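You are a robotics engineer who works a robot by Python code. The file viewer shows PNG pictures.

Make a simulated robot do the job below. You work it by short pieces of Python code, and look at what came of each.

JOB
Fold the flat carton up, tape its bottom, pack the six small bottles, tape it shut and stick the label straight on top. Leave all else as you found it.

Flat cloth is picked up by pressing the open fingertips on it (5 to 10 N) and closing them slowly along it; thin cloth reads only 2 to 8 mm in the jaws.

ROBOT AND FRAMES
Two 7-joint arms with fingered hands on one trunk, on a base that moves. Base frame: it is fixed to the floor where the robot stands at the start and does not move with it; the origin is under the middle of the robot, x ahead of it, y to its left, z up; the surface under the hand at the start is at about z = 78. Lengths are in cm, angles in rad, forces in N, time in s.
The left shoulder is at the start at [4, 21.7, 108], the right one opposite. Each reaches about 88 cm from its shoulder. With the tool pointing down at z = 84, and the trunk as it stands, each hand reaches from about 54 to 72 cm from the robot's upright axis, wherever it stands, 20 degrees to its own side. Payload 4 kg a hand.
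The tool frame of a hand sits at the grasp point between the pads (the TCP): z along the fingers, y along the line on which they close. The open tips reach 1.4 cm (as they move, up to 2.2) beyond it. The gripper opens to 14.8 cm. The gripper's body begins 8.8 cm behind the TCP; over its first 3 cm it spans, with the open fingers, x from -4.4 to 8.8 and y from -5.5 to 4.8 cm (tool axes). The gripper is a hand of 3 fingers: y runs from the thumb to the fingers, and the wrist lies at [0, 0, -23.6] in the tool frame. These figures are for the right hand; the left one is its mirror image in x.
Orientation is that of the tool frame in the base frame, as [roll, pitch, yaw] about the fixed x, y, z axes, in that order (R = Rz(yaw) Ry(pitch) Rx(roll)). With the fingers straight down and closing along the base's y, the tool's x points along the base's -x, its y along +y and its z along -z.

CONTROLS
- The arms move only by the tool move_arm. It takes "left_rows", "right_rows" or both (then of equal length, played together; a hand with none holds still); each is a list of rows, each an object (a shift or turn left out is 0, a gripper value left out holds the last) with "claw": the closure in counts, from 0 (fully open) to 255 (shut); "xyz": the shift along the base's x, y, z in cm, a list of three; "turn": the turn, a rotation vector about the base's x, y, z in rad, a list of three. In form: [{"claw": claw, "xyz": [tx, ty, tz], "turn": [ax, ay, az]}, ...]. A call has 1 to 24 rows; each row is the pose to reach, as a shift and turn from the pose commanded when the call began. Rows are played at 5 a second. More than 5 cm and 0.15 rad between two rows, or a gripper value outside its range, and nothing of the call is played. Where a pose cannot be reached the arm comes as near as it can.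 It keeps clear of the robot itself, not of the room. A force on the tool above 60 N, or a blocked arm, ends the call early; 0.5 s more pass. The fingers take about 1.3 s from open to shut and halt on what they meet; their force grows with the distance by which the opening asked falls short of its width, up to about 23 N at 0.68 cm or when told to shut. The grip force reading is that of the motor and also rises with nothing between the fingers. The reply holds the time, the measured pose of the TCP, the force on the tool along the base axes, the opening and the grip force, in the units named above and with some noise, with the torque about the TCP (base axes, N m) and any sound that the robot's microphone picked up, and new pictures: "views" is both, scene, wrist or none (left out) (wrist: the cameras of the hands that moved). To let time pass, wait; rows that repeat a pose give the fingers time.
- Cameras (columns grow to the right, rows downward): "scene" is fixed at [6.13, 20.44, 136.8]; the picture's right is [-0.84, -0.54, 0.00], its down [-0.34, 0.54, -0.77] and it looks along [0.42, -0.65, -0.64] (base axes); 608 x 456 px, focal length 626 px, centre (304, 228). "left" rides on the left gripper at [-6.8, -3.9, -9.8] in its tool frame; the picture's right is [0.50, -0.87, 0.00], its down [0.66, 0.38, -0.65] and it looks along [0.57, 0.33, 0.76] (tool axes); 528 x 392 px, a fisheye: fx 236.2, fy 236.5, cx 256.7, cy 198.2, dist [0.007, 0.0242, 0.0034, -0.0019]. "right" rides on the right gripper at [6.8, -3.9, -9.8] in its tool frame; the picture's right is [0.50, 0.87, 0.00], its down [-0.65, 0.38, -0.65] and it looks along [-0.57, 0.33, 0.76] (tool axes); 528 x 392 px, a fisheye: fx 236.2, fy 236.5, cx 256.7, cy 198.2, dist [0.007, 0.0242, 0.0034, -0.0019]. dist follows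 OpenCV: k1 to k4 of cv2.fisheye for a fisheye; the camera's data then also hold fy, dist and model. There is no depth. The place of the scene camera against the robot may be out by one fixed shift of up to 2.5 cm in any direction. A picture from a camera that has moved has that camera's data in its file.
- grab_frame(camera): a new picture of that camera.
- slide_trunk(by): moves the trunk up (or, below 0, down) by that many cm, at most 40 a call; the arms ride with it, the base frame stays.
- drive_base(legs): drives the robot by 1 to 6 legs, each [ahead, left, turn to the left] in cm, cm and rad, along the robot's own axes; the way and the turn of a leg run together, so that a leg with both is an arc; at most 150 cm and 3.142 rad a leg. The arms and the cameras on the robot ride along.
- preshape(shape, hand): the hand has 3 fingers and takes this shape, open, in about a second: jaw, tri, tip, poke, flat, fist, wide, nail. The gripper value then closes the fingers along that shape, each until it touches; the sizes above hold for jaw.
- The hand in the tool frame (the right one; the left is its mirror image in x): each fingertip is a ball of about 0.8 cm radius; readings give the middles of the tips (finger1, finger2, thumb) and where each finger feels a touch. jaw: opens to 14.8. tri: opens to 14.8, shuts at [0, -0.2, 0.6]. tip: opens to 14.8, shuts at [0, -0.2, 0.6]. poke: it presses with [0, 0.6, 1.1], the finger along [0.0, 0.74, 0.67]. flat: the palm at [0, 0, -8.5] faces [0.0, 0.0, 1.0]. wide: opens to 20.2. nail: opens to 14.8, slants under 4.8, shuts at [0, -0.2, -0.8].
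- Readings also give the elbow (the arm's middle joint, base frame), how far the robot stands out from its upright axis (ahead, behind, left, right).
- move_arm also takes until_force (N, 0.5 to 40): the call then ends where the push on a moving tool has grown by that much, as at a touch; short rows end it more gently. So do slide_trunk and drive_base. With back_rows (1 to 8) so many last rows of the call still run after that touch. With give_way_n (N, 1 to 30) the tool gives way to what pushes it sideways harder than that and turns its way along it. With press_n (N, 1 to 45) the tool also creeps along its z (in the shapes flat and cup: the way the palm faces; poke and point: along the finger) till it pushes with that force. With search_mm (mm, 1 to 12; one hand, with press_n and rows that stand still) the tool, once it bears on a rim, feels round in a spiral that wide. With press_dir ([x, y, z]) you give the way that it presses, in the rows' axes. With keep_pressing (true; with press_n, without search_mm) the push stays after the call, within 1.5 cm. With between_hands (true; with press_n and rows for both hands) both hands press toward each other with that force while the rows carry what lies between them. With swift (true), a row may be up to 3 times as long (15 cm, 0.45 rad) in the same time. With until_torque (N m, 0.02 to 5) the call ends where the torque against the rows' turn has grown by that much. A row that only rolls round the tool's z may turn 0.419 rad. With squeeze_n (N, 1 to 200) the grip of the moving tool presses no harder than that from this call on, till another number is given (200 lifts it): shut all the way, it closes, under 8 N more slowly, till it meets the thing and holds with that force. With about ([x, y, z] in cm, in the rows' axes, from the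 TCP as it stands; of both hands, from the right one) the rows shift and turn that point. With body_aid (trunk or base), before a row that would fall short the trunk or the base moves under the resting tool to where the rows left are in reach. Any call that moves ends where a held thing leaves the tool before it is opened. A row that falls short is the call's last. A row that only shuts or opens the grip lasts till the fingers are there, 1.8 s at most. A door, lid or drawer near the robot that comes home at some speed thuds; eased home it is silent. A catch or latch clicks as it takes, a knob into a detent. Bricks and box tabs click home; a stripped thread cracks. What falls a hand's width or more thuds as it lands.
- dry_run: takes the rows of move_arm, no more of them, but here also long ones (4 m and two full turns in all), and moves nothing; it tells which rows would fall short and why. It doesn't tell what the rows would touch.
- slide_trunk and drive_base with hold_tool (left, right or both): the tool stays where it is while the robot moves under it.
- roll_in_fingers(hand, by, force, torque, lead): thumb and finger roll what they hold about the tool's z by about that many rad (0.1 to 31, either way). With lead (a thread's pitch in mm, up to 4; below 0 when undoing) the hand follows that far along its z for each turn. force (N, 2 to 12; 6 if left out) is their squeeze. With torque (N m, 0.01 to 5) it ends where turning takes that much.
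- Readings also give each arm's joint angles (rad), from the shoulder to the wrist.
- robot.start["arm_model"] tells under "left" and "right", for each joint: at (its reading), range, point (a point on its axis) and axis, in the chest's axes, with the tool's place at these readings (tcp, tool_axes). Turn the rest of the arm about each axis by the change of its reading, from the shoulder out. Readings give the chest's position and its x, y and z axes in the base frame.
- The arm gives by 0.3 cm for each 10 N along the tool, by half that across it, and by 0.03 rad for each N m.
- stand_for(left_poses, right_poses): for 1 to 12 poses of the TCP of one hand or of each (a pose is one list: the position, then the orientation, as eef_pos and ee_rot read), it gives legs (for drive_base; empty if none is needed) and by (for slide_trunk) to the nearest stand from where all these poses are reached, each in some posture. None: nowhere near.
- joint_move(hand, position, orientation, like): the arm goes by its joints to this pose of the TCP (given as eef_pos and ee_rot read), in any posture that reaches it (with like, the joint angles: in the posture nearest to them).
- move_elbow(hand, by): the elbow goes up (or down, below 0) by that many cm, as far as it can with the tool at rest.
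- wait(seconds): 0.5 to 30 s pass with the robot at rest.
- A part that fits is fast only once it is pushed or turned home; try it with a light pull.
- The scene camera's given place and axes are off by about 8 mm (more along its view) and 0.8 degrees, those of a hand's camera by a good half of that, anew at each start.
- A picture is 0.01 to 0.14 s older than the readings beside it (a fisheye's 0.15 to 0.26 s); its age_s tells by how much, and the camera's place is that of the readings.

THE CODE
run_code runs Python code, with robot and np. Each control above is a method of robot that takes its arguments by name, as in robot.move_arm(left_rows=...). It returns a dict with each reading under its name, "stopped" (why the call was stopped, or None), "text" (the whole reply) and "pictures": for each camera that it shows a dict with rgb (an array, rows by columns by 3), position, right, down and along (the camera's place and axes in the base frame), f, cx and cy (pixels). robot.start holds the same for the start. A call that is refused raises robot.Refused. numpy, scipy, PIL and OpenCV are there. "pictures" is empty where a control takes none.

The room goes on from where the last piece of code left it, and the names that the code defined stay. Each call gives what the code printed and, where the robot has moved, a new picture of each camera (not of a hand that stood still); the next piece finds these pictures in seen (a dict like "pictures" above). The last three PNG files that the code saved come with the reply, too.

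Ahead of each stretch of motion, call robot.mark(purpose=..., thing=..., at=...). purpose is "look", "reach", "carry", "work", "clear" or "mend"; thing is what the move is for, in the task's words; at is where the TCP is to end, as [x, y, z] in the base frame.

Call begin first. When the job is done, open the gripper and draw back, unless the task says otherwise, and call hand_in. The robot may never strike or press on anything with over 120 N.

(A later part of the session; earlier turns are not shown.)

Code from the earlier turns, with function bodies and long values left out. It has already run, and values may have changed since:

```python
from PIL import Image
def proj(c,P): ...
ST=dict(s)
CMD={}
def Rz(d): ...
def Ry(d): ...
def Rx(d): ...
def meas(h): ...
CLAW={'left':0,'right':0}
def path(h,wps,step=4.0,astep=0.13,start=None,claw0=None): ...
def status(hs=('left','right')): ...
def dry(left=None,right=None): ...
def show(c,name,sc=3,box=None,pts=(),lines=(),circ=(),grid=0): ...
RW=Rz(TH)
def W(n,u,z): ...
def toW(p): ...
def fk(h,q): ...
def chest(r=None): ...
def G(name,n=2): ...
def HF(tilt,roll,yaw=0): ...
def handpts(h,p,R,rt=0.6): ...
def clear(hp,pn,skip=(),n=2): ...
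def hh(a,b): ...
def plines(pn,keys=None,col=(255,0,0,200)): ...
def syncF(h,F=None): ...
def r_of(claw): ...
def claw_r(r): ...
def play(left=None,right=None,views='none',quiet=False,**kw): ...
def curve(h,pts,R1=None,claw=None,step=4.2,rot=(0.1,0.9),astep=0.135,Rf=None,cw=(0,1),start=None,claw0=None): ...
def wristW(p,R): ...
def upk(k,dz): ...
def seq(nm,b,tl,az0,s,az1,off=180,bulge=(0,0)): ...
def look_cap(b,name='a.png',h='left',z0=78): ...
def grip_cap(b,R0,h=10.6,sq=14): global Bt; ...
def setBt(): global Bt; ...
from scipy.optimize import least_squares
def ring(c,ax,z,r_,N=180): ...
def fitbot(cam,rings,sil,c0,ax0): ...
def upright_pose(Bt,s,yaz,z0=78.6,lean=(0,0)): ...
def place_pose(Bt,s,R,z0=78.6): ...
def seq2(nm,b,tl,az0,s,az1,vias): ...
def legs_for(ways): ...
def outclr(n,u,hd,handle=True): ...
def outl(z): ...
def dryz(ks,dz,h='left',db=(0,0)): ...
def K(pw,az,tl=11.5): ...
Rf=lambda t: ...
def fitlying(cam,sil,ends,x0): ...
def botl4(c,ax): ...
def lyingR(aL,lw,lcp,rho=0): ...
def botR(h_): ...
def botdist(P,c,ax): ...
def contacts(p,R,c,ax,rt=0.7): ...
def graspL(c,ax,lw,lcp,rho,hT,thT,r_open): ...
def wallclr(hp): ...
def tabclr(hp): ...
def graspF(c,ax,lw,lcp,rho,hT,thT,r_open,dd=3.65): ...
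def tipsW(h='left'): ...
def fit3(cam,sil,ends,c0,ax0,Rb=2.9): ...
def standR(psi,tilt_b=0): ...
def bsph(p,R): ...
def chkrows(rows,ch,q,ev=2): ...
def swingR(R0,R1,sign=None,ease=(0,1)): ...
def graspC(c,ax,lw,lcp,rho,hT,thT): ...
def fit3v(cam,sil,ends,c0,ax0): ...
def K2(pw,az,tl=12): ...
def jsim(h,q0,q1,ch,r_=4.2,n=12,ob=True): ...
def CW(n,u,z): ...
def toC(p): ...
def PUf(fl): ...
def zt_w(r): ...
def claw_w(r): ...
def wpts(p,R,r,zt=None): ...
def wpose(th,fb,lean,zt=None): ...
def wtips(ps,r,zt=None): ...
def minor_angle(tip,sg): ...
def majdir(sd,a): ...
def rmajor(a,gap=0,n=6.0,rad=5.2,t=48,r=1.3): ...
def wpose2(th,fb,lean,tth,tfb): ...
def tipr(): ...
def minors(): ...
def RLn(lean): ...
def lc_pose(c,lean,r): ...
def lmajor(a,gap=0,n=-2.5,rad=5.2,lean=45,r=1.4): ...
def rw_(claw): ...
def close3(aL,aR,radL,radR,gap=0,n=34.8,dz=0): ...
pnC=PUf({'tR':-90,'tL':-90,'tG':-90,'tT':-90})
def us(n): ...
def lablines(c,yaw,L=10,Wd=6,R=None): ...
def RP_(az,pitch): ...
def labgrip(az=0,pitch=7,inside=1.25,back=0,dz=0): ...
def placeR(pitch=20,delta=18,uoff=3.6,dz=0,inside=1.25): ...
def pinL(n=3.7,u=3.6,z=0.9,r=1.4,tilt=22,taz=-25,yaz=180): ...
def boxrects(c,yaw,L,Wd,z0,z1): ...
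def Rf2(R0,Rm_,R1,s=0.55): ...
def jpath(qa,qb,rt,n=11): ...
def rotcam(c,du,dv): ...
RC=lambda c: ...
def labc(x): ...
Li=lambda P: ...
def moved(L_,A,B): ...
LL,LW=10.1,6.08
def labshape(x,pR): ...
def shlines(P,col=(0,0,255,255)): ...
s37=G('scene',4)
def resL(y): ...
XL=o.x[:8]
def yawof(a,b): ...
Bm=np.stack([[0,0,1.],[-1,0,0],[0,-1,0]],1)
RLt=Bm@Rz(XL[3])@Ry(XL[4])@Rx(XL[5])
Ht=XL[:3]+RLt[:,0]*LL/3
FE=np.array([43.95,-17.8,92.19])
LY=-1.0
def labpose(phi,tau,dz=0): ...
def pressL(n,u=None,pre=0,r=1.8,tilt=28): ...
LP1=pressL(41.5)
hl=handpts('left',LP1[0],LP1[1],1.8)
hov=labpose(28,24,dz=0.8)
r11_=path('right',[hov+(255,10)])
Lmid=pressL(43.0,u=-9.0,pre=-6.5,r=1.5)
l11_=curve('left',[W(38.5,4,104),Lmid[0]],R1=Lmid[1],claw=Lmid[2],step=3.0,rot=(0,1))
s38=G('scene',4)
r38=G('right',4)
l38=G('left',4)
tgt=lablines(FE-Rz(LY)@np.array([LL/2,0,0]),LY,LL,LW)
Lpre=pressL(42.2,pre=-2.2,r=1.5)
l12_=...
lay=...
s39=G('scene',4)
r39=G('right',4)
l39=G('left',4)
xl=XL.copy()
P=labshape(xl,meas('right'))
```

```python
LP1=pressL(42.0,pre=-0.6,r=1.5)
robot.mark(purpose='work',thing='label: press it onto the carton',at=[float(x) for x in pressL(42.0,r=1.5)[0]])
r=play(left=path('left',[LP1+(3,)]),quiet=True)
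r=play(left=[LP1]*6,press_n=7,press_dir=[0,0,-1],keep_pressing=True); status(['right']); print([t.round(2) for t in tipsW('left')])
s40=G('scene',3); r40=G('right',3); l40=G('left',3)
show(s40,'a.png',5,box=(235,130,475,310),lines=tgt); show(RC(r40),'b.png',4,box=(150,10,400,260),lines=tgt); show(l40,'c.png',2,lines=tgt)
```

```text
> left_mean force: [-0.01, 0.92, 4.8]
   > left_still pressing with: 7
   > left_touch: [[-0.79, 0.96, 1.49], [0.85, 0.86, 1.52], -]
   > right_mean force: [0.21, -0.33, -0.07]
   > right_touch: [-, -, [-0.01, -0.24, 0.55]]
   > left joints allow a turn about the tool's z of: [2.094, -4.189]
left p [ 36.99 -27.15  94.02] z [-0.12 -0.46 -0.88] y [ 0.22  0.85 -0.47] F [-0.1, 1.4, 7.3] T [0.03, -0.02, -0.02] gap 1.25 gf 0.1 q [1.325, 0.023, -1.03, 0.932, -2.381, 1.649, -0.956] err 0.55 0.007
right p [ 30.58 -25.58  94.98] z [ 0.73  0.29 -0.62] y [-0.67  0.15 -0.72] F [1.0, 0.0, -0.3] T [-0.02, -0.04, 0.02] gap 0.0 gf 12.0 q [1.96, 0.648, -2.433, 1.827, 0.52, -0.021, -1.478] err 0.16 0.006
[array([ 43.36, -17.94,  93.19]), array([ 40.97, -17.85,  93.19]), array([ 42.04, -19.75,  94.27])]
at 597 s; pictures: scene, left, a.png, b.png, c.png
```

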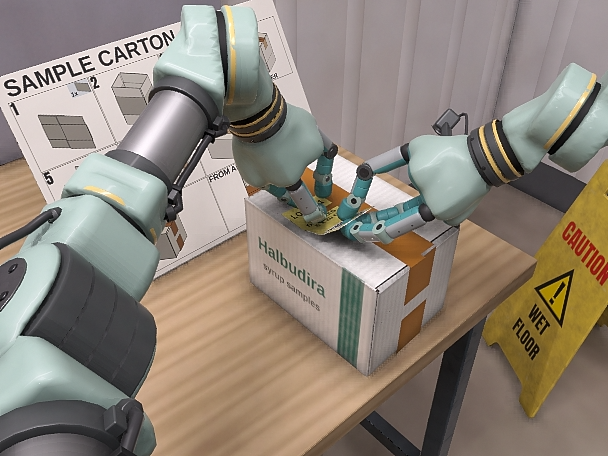

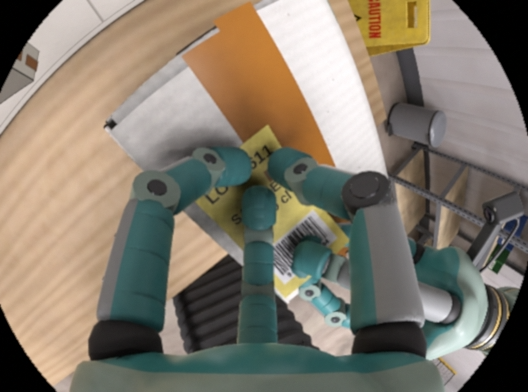

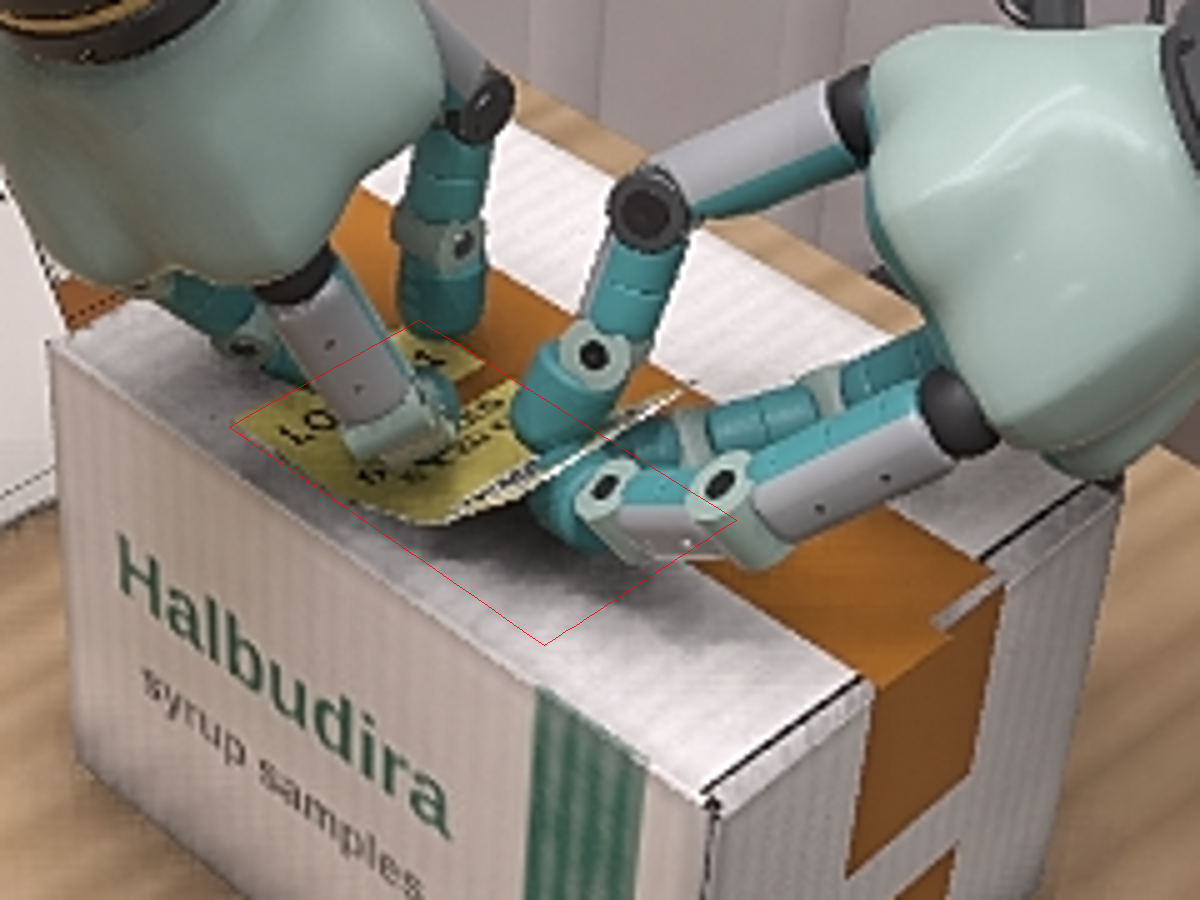

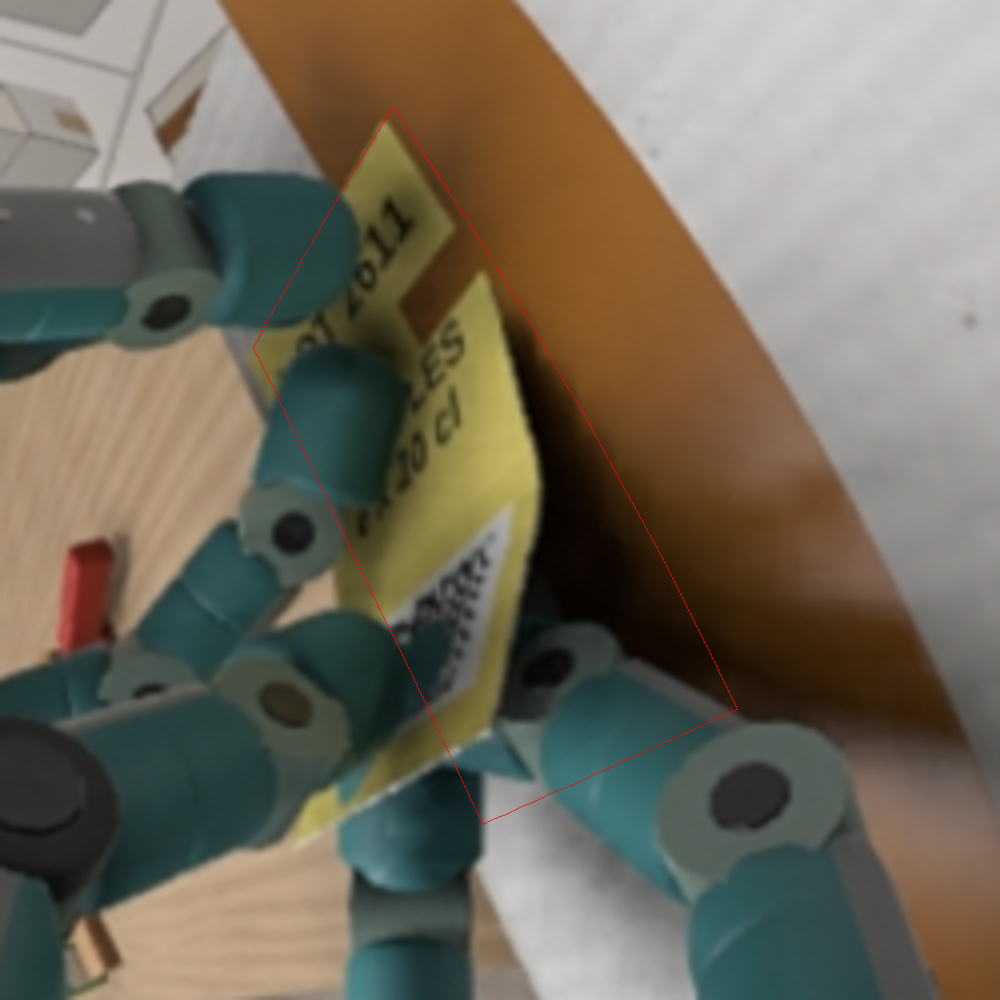

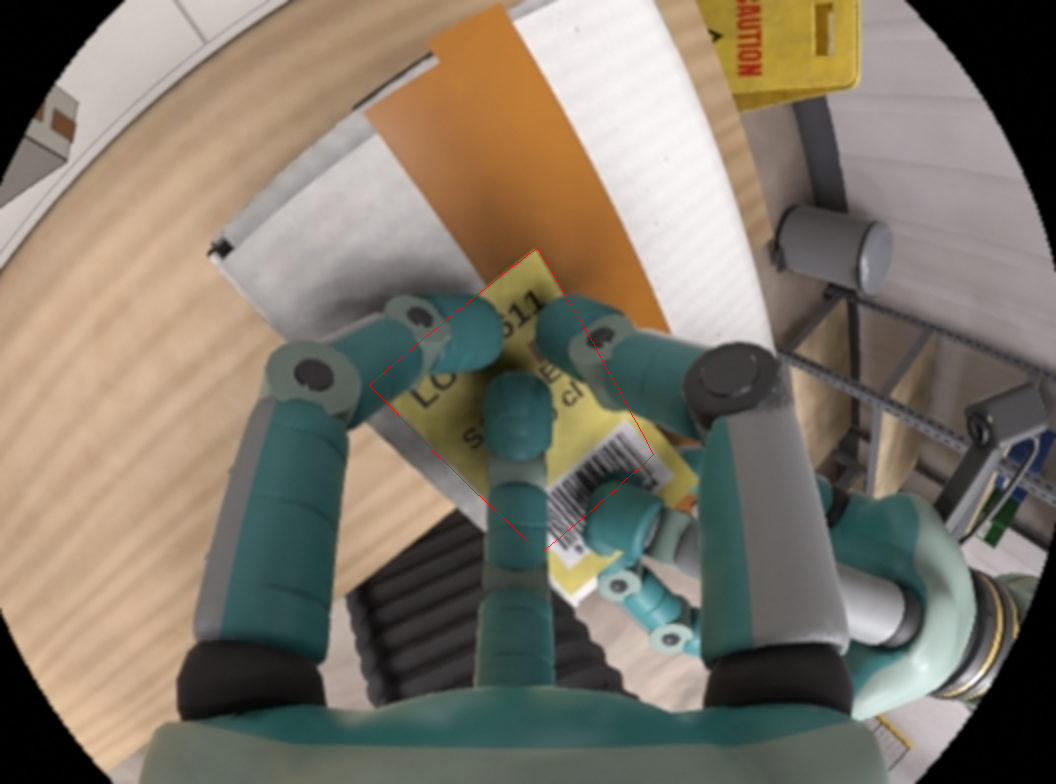

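```python
p,R=CMD['right']; d=W(*(Rz(LY)@Ry(42)@np.array([-1.,0,0])))
Rend=RP_(30,22); pend=W(28,-31,103)
r13_=[(p+d*0.15,R,claw_r(1.6)),(p+d*0.3,R,claw_r(1.7))]+curve('right',[p+d*2.6,p+d*5.5+W(0,-2.5,0.8),pend],R1=Rend,claw=claw_r(3.0),step=1.3,rot=(0.2,1),cw=(0.25,1),start=(p+d*0.3,R),claw0=claw_r(1.7))
print(len(r13_),min(clear(handpts('right',q[0],q[1],r_of(q[2])),pnC,n=1)[0] for q in r13_))
rr=dry(right=r13_)
if 'every row is in reach' in rr['text']:
    robot.mark(purpose='clear',thing='label',at=[float(x) for x in pend])
    r=play(right=r13_); status(['left'])
s41=G('scene',3); r41=G('right',3); l41=G('left',3)
show(s41,'a.png',5,box=(235,130,475,310),lines=tgt); show(RC(r41),'b.png',2,lines=tgt); show(l41,'c.png',2,lines=tgt)
```

```text
17 (0.5, 'fa2', 'tT')
every row is in reach
right fingertips at the last pose, as now bent (base frame): [[20.9, -36.8, 102.6], [20.4, -35.8, 102.6], [21.1, -36.2, 103.6]]
   > left_still pressing with: 7
   > left_touch: [[-0.98, 1.03, 1.56], [0.88, 1.08, 1.47], -]
   > right_touch: [[2.73, 0.81, 0.54], -, -]
   > right joints allow a turn about the tool's z of: [5.061, -2.094]
right p [ 20.24 -36.5  103.22] z [ 0.89  0.27 -0.37] y [-0.36 -0.11 -0.93] F [1.0, 0.4, -0.4] T [-0.01, 0.01, 0.02] gap 4.51 gf 0.1 q [2.086, 1.15, -2.423, 1.888, 0.112, 0.262, -1.826] err 0.23 0.003
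left p [ 36.81 -27.12  94.08] z [-0.12 -0.46 -0.88] y [ 0.22  0.85 -0.47] F [-1.2, 1.3, 5.6] T [0.02, 0.06, 0.0] gap 1.36 gf 0.1 q [1.325, 0.023, -1.03, 0.932, -2.381, 1.649, -0.956] err 0.47 0.007
at 601 s; pictures: scene, right, a.png, b.png, c.png
```

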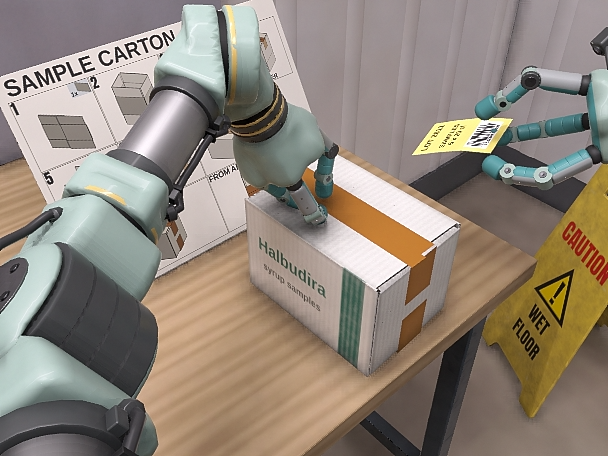

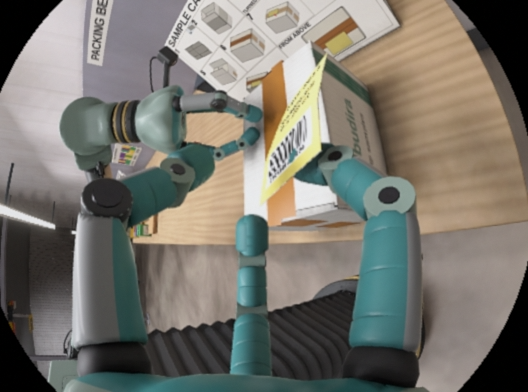

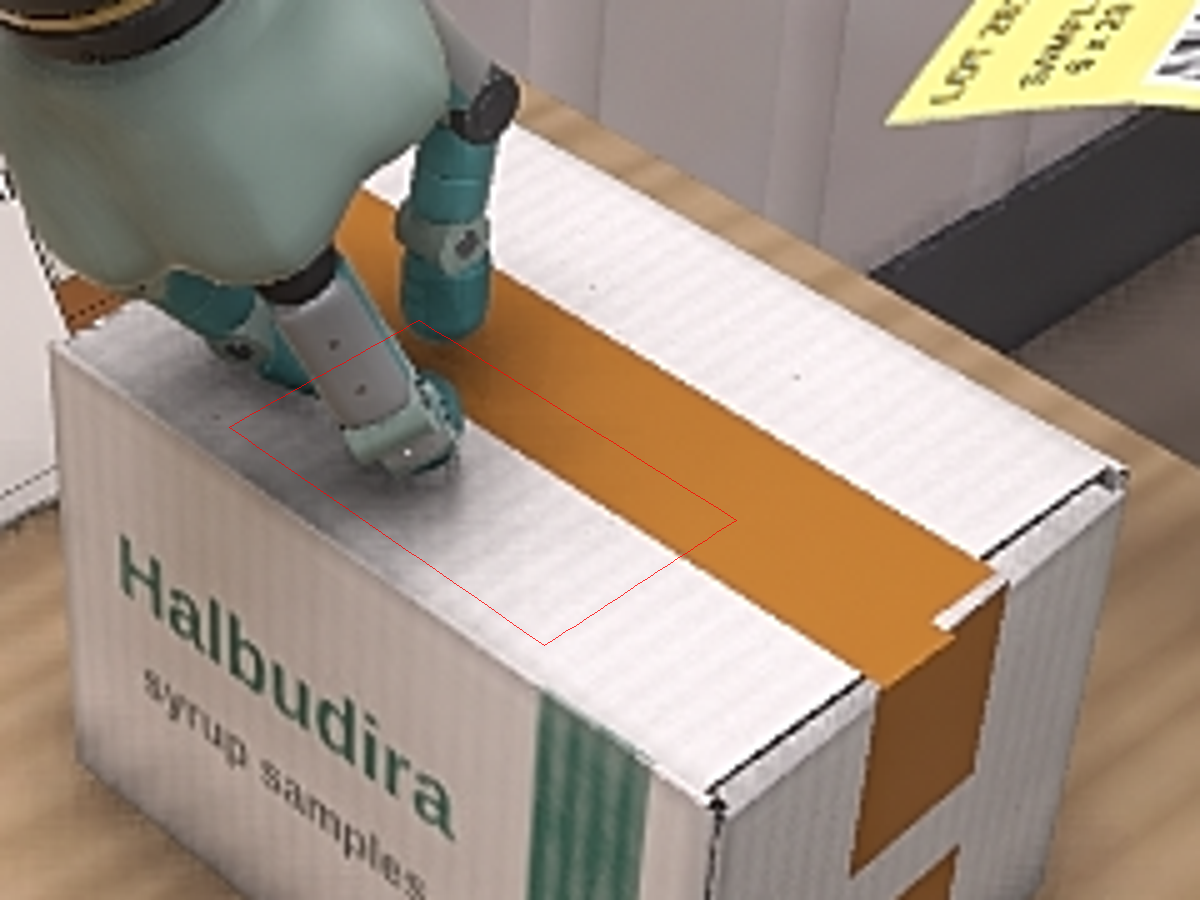

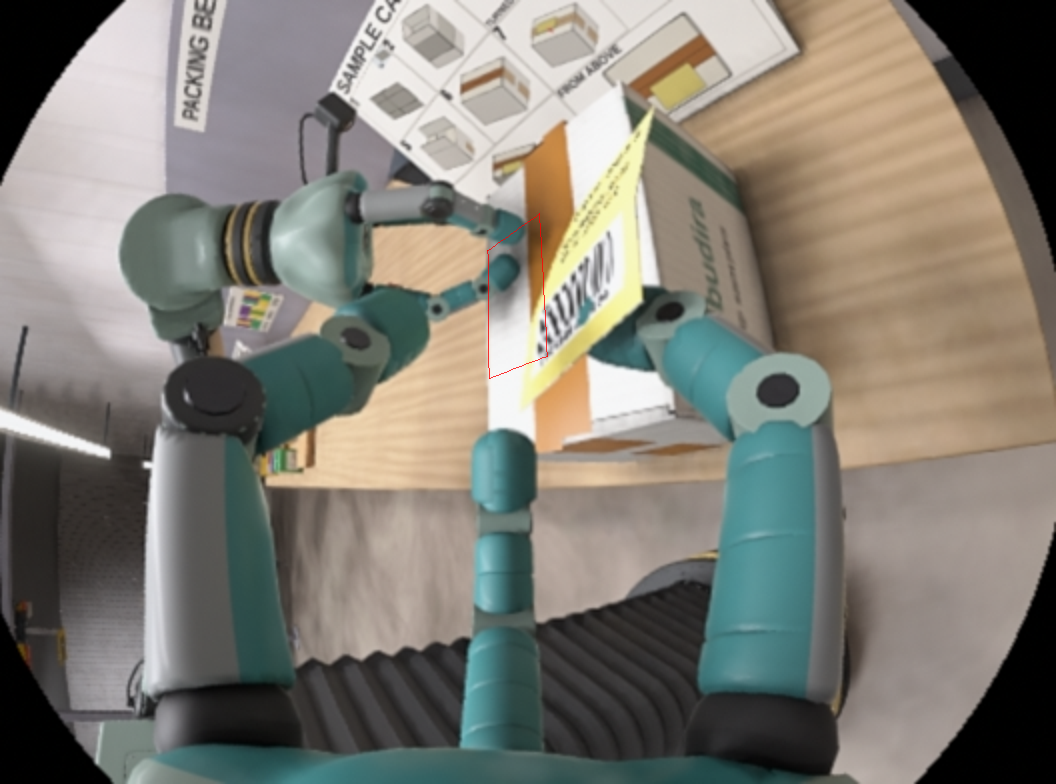

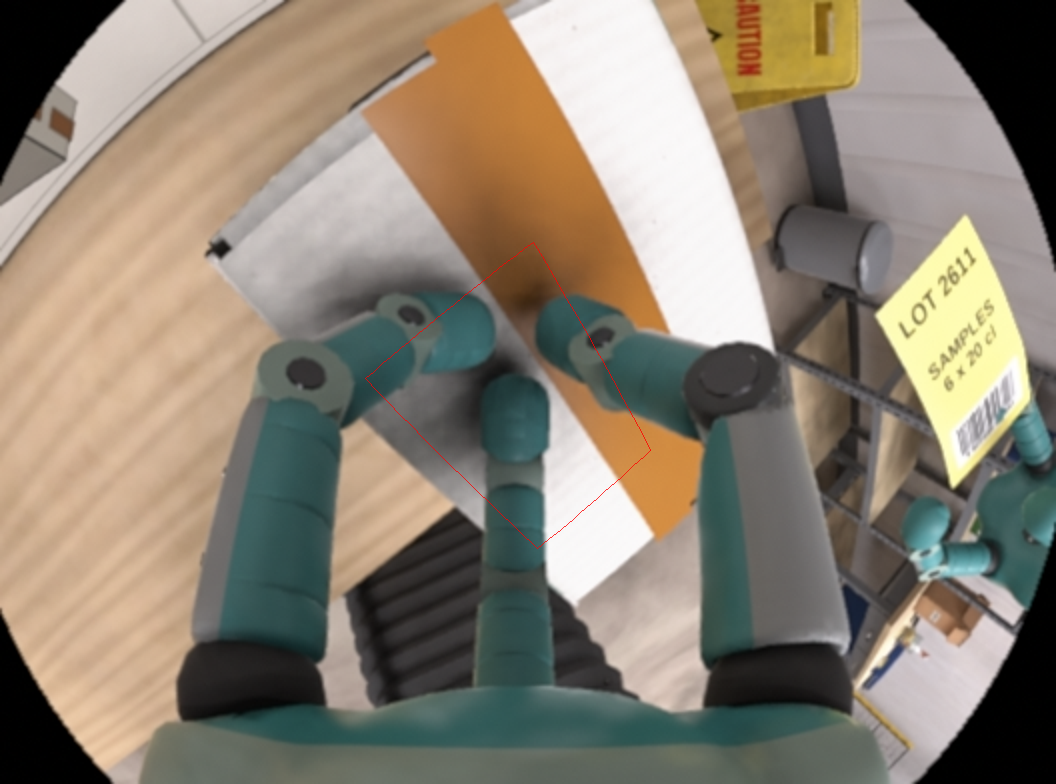

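```python
s42=G('scene',6); r42=G('right',6); l42=G('left',6); print(ST['right_fingertips'])
show(s42,'a.png',8,box=(400,70,550,190),grid=10); show(RC(r42),'b.png',6,box=(225,40,385,230),grid=10)
I=Image.new('RGB',(1300,900)); I.paste(show(l42,'t.png',5,box=(420,95,528,275),grid=10),(0,0)); I.paste(show(s37,'t.png',9,box=(180,90,262,180)),(550,0)); I.save('c.png')
```

```text
[[2.65, 1.64, 0.58], [-2.62, 1.55, 0.6], [0.03, -3.08, 0.62]]
at 601 s; pictures: b.png, t.png, c.png
```

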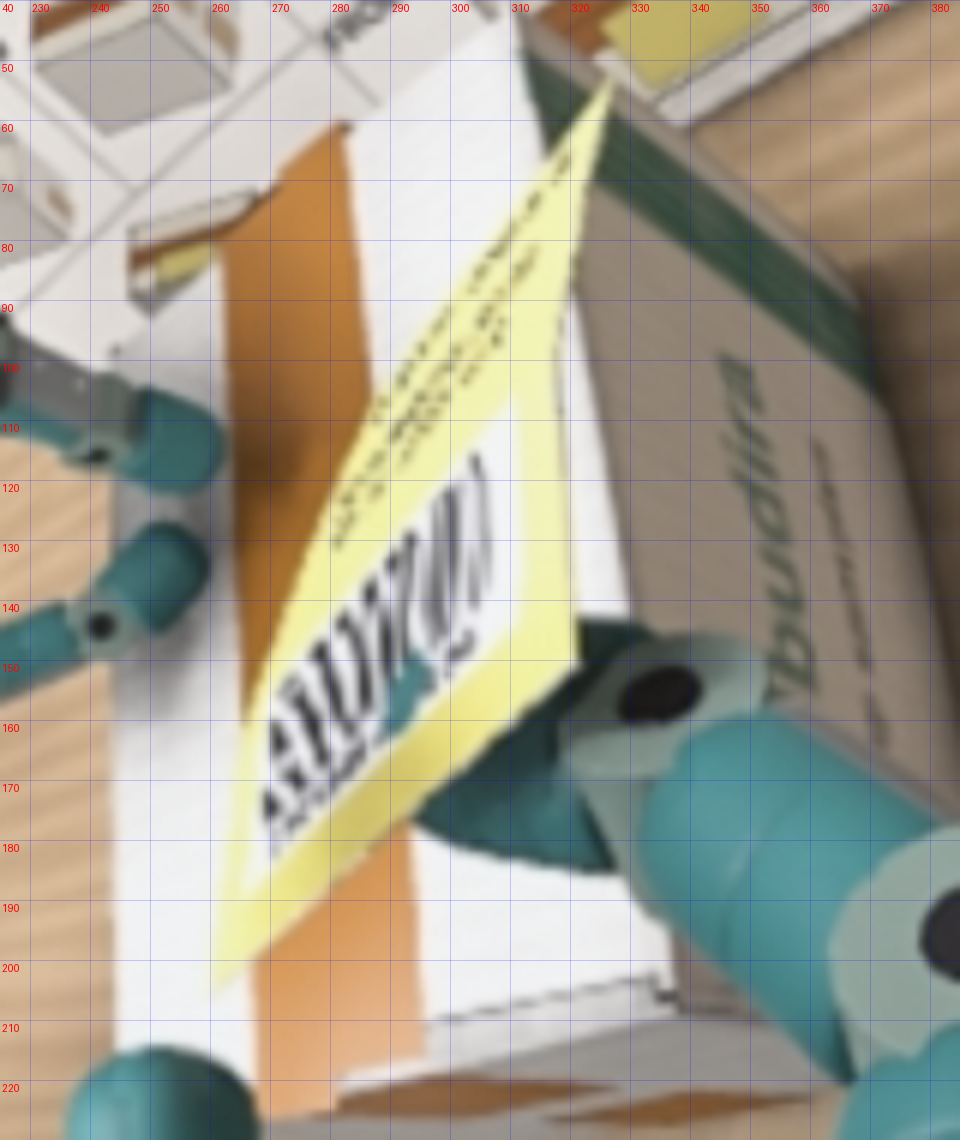

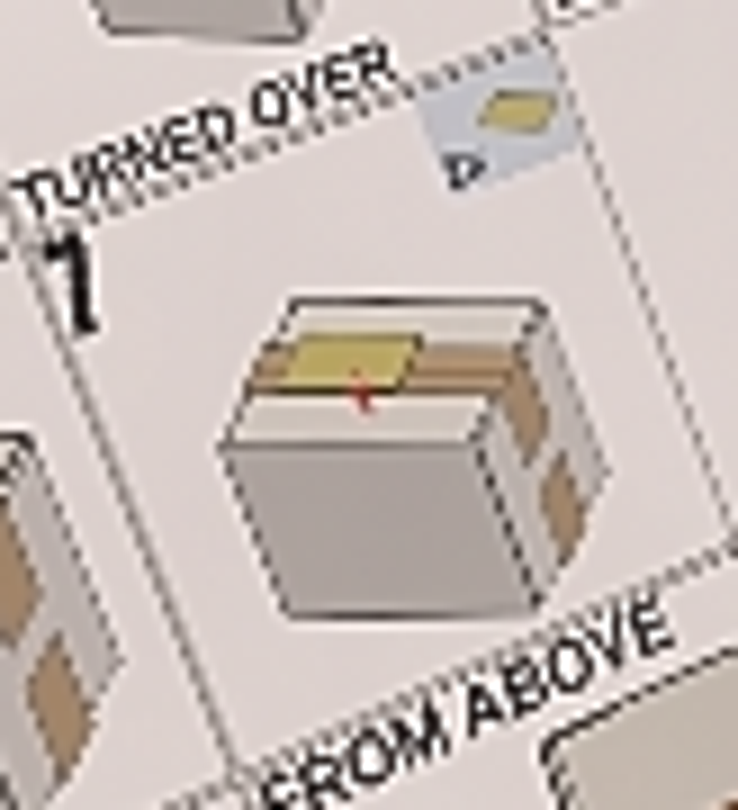

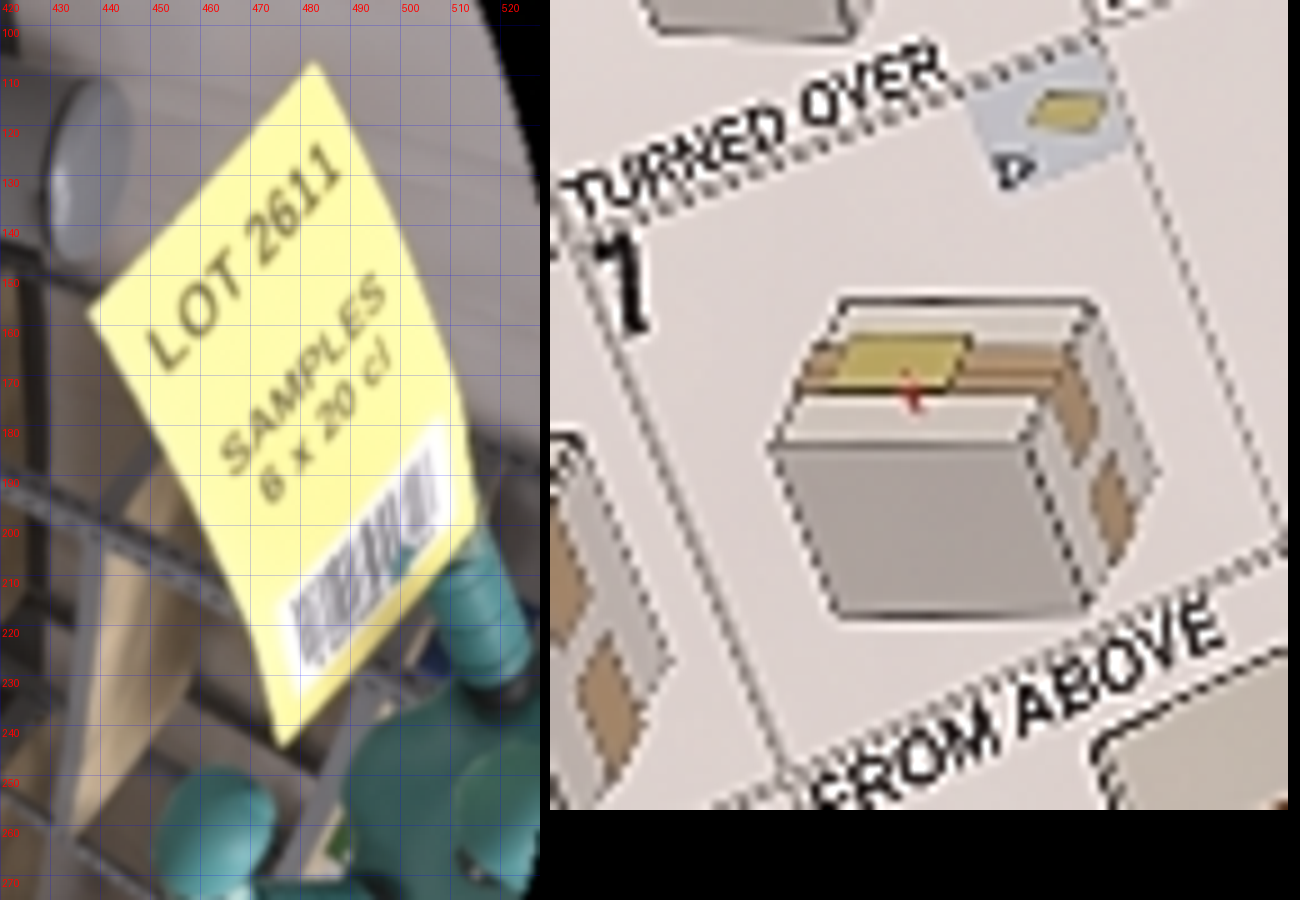

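```python
pR=meas('right'); a42=RC(r42)
obs=[(l42,6,437,157.7),(l42,7,482.7,107),(l42,0,476,244.7),(l42,1,516.5,201),(a42,0,259.5,206.5),(a42,1,321.7,150),(a42,7,327.5,52),(s42,6,412.3,155),(s42,7,436,123.5),(s42,0,490,153),(s42,1,513,119.3)]
def resL2(y):
    P=labshape(y[:8],pR); return np.concatenate([proj(c,P[i]+(y[8:11] if c is s42 else y[11:14] if c is l42 else 0))-[u,v] for c,i,u,v in obs]+[y[8:14]/0.25,[(y[7]-1)/5]])
o=least_squares(resL2,np.r_[XL+[2,1,0,0,0,0,0,0],np.zeros(6)]); XL2=o.x[:8]; print(o.x,o.fun.round(1)); print('before',XL)
def inlab(x,t):
    Rl=Bm@Rz(x[3])@Ry(x[4])@Rx(x[5]); return (Rl.T@(np.array(t)-x[:3])).round(2)
print('f1 in label before',inlab(XL,[0.48,0.41,0.55]),'now',inlab(XL2,ST['right_fingertips'][0]),'touch',inlab(XL2,[2.73,0.81,0.54]))
P=labshape(XL2,pR); print(P.round(1))
show(s42,'a.png',8,box=(400,70,550,190),lines=shlines(P)); show(a42,'b.png',4,box=(200,30,420,260),lines=shlines(P),circ=[(t,0.8) for t in tipsW('right')])
```

```text
[  1.56   0.96  -0.11 -21.99  -6.04  -5.38  14.58   1.     0.08   0.04  -0.16  -0.14   0.13   0.03] [ 0.5 -0.4  0.6 -0.1 -0.4  0.7 -1.  -0.5 -0.2  0.6 -0.1 -0.9  0.5  1.1 -0.7 -0.1 -0.  -0.3  0.1  0.7  0.8 -0.6  0.3  0.1 -0.7 -0.6  0.5  0.1 -0. ]
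before [ -0.77  -0.15  -0.49 -27.26   4.1    0.54   4.18   0.32]
f1 in label before [ 1.53 -0.64 -0.45] now [ 0.97 -0.68 -0.85] touch [ 1.05 -0.84 -0.04]
[[ 27.8 -29.7 101.7]
 [ 28.9 -35.5 103.1]
 [ 31.  -29.3 100.8]
 [ 32.1 -35.1 102.2]
 [ 34.  -29.1  99.2]
 [ 35.1 -34.9 100.6]
 [ 36.9 -28.9  97.6]
 [ 38.  -34.7  99. ]]
at 601 s; pictures: a.png, b.png
```

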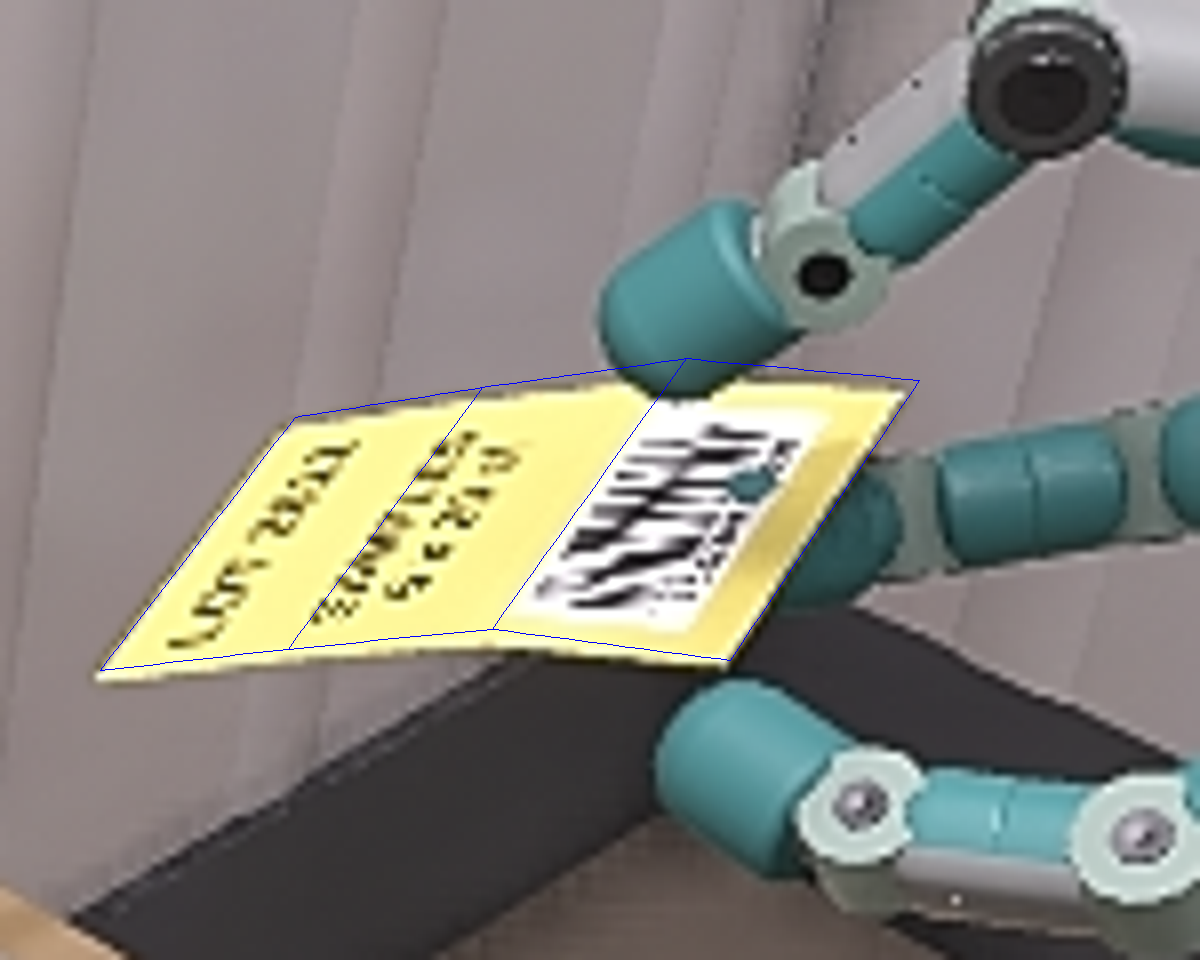

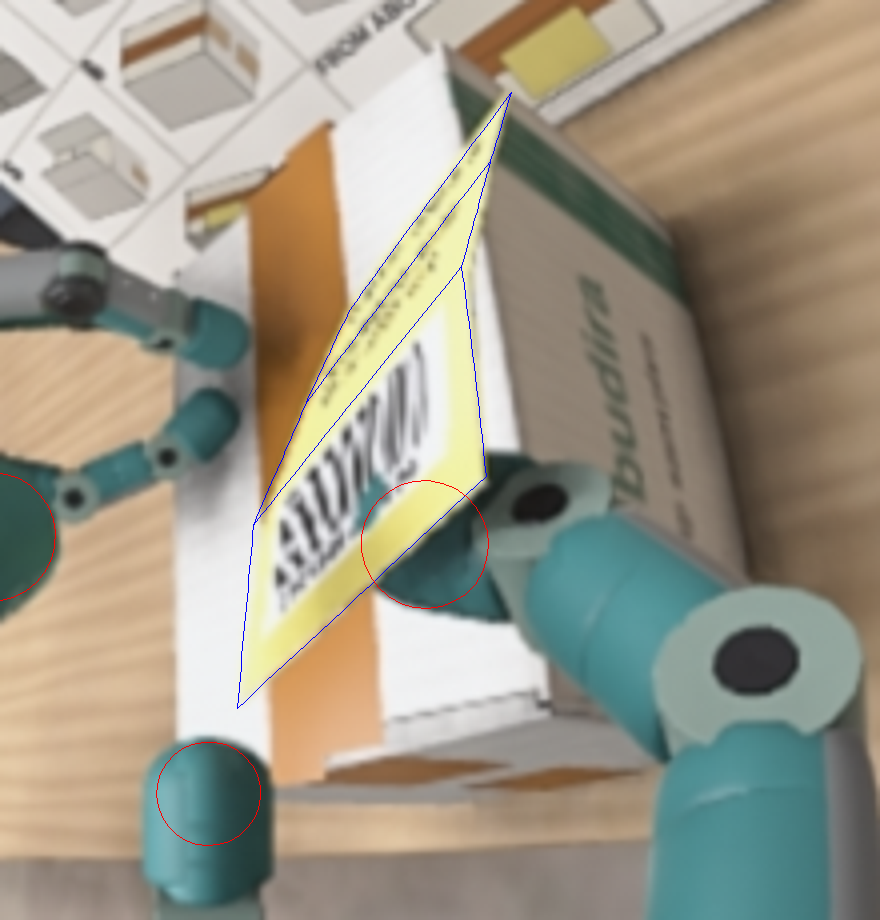

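```python
XL=XL2.copy(); RLt=Bm@Rz(XL[3])@Ry(XL[4])@Rx(XL[5]); Ht=XL[:3]+RLt[:,0]*LL/3
for phi,tau in ((34,19),(26,24),(16,34),(8,43),(3,48),(0,52)):
    q=labpose(phi,tau); hr=handpts('right',q[0],q[1],3.08); print(phi,tau,toW(q[0]).round(1),toW(q[1][:,2]).round(2),clear(hr,pnC,n=1),'thumb',toW(q[0]+q[1]@np.array([0,-3.08,0.6])).round(1),wristW(*q).round(0))
qf=labpose(1,51); hr=handpts('right',qf[0],qf[1],3.08)
lay=[labpose(34,19,dz=3)+(CLAW['right'],),labpose(34,19)+(CLAW['right'],)]+[labpose(34-33*t,19+32*t)+(CLAW['right'],) for t in np.linspace(0,1,8)[1:]]
dry(right=lay+[(qf[0]+W(-3,0,0.8),qf[1],CLAW['right'])])
def pressL2(n,u,pre,r,tilt,taz,single=False):
    R=HF(tilt,(taz-180)-(60 if single else 0),taz); tip=np.array([0.866*r,r/2,0.6]) if single else np.array([0,r/2,0.6])
    return (W(n,u,92.17+0.95-pre)-R@tip,R,claw_r(r))
sh=np.array([-5.2,30.7,116.7]); cp,cR=chest(); print(toW(fk('left',ST['left_joint angles'])[2][1]@cR.T+cp))
for single in (False,True):
  for tilt,taz in ((28,270),(45,270),(25,240),(40,245),(40,225)):
    o=[]
    for n in (42,41,40,39):
        k=pressL2(n,-17.75,0,1.4,tilt if not single else min(tilt,28),taz,single); o.append(hh(handpts('left',k[0],k[1],1.4),hr)[0])
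    print(single,tilt,taz,o,'reach %.0f'%np.linalg.norm(wristW(*k[:2])-sh),clear(handpts('left',k[0],k[1],1.4),pnC,n=1))
```

```text
34 19 [ 35.2 -16.3  98.3] [ 0.86  0.37 -0.36] [(2.9, 'fa2', 'tT')] thumb [ 37.  -16.3 100.8] [ 15. -25. 107.]
26 24 [ 35.  -16.3  97.7] [ 0.82  0.37 -0.43] [(2.3, 'fa2', 'tT')] thumb [ 37.  -16.3 100.1] [ 16. -25. 108.]
16 34 [ 35.  -16.3  97.1] [ 0.74  0.37 -0.57] [(1.6, 'fa2', 'tT')] thumb [ 37.4 -16.4  99.1] [ 18. -25. 110.]
8 43 [ 35.3 -16.3  96.5] [ 0.64  0.37 -0.67] [(1.1, 'fa2', 'tT')] thumb [ 38.  -16.4  98.1] [ 20. -25. 112.]
3 48 [ 35.6 -16.3  96.1] [ 0.58  0.37 -0.73] [(0.7, 'fa2', 'tT')] thumb [ 38.4 -16.4  97.5] [ 22. -25. 113.]
0 52 [ 35.8 -16.3  95.8] [ 0.53  0.37 -0.76] [(0.5, 'fa2', 'tT')] thumb [ 38.7 -16.4  97. ] [ 23. -25. 114.]
every row is in reach
right fingertips at the last pose, as now bent (base frame): [[27.2, -25.0, 94.7], [27.7, -20.2, 96.6], [31.0, -23.9, 98.1]]
[ -5.02  30.91 117.07]
False 28 270 [0.0, 0.3, -0.1, -0.9] reach 58 [(0.0, 'fa2', 'tT')]
False 45 270 [1.1, 0.5, -0.4, -1.4] reach 55 [(0.0, 'fa2', 'tT')]
False 25 240 [1.2, 0.3, -0.5, -1.3] reach 63 [(0.0, 'fa2', 'tT')]
False 40 245 [1.4, 0.5, -0.4, -1.1] reach 62 [(0.0, 'fa2', 'tT')]
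False 40 225 [1.1, 0.2, -0.7, -1.3] reach 67 [(0.0, 'fa2', 'tT')]
True 28 270 [-1.8, -1.2, -0.3, 0.3] reach 59 [(0.0, 'fa2', 'tT')]
True 45 270 [-1.8, -1.2, -0.3, 0.3] reach 59 [(0.0, 'fa2', 'tT')]
True 25 240 [-1.4, -0.6, 0.0, -0.0] reach 63 [(0.0, 'fa2', 'tT')]
True 40 245 [-1.4, -0.7, 0.0, 0.1] reach 62 [(0.0, 'fa2', 'tT')]
True 40 225 [-1.6, -1.2, -0.2, -0.1] reach 66 [(0.0, 'fa2', 'tT')]
at 601 s; pictures: scene
```

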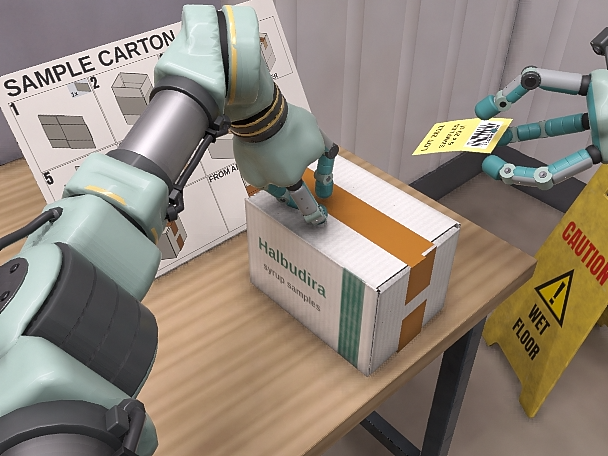

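```python
cR_=CLAW['right']
qf=labpose(12,32); hr=handpts('right',qf[0],qf[1],3.08); print(clear(hr,pnC,n=1))
for tilt in (35,42,48):
    k=pressL(42.2,r=1.4,tilt=tilt); print(tilt,hh(handpts('left',k[0],k[1],1.4),hr))
syncF('left'); Lmid=pressL(43.5,u=-10.5,pre=-5.0,r=1.5,tilt=42)
l14_=curve('left',[CMD['left'][0]+W(0.3,1.0,2.5),Lmid[0]],R1=Lmid[1],step=1.6,rot=(0.15,1))
hov=labpose(33,18,dz=0.9)
r14_=curve('right',[(CMD['right'][0]+hov[0])/2+[0,0,1.0],hov[0]],R1=hov[1],step=1.7,rot=(0,0.9))
print(len(l14_),len(r14_),[round(labshape(XL,q[:2])[:,2].min(),1) for q in r14_],min(hh(handpts('left',*l14_[min(i,len(l14_)-1)][:2],1.5),handpts('right',*r14_[i][:2],3.1)+[(x,0.3,'lab') for x in labshape(XL,r14_[i][:2])]) for i in range(len(r14_))))
robot.mark(purpose='mend',thing='label that clung to the finger: lay it again',at=[float(x) for x in qf[0]])
r=play(left=l14_,right=r14_)
s43=G('scene',4); r43=G('right',4); l43=G('left',4); P=labshape(XL,meas('right')); print(P.round(2))
show(s43,'a.png',5,box=(235,130,475,310),lines=shlines(P)+tgt); show(RC(r43),'b.png',2,lines=shlines(P)+tgt); show(l43,'c.png',2,lines=shlines(P)+tgt+plines(pnC,['tT','tG']))
```

```text
[(1.1, 'fa2', 'tT')]
35 (1.8, 'fa0', 'th2')
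42 (2.4, 'fa0', 'th2')
48 (2.7, 'fa0', 'fb2')
7 11 [np.float64(97.3), np.float64(97.1), np.float64(96.9), np.float64(96.6), np.float64(96.3), np.float64(96.0), np.float64(95.6), np.float64(95.0), np.float64(94.4), np.float64(93.8), np.float64(93.1)] (4.1, 'fa2', 'lab')
   > right_touch: [[2.47, 0.82, 0.53], -, -]
   > left joints allow a turn about the tool's z of: [2.094, -4.189]
   > right joints allow a turn about the tool's z of: [5.585, -2.793]
left p [ 40.08 -20.2   98.74] z [-0.16 -0.64 -0.75] y [ 0.18  0.73 -0.66] F [-0.5, 0.4, -0.6] T [0.01, 0.0, 0.01] gap 1.32 gf 0.0 q [1.215, 0.307, -0.867, 1.319, -2.265, 1.607, -0.909] err 0.30 0.007
right p [ 30.45 -23.65  99.02] z [ 0.92  0.17 -0.34] y [-0.37  0.19 -0.91] F [-0.2, -0.2, -0.4] T [0.04, 0.01, -0.01] gap 4.4 gf 0.0 q [1.445, 0.89, -1.731, 2.075, 0.347, -0.538, -1.47] err 0.14 0.005
[[ 35.03 -14.54  97.82]
 [ 34.94 -20.62  97.8 ]
 [ 38.23 -14.58  96.79]
 [ 38.14 -20.66  96.77]
 [ 41.07 -14.61  94.98]
 [ 40.98 -20.69  94.96]
 [ 43.88 -14.65  93.12]
 [ 43.79 -20.73  93.1 ]]
at 605 s; pictures: scene, right, left, a.png, b.png, c.png
```

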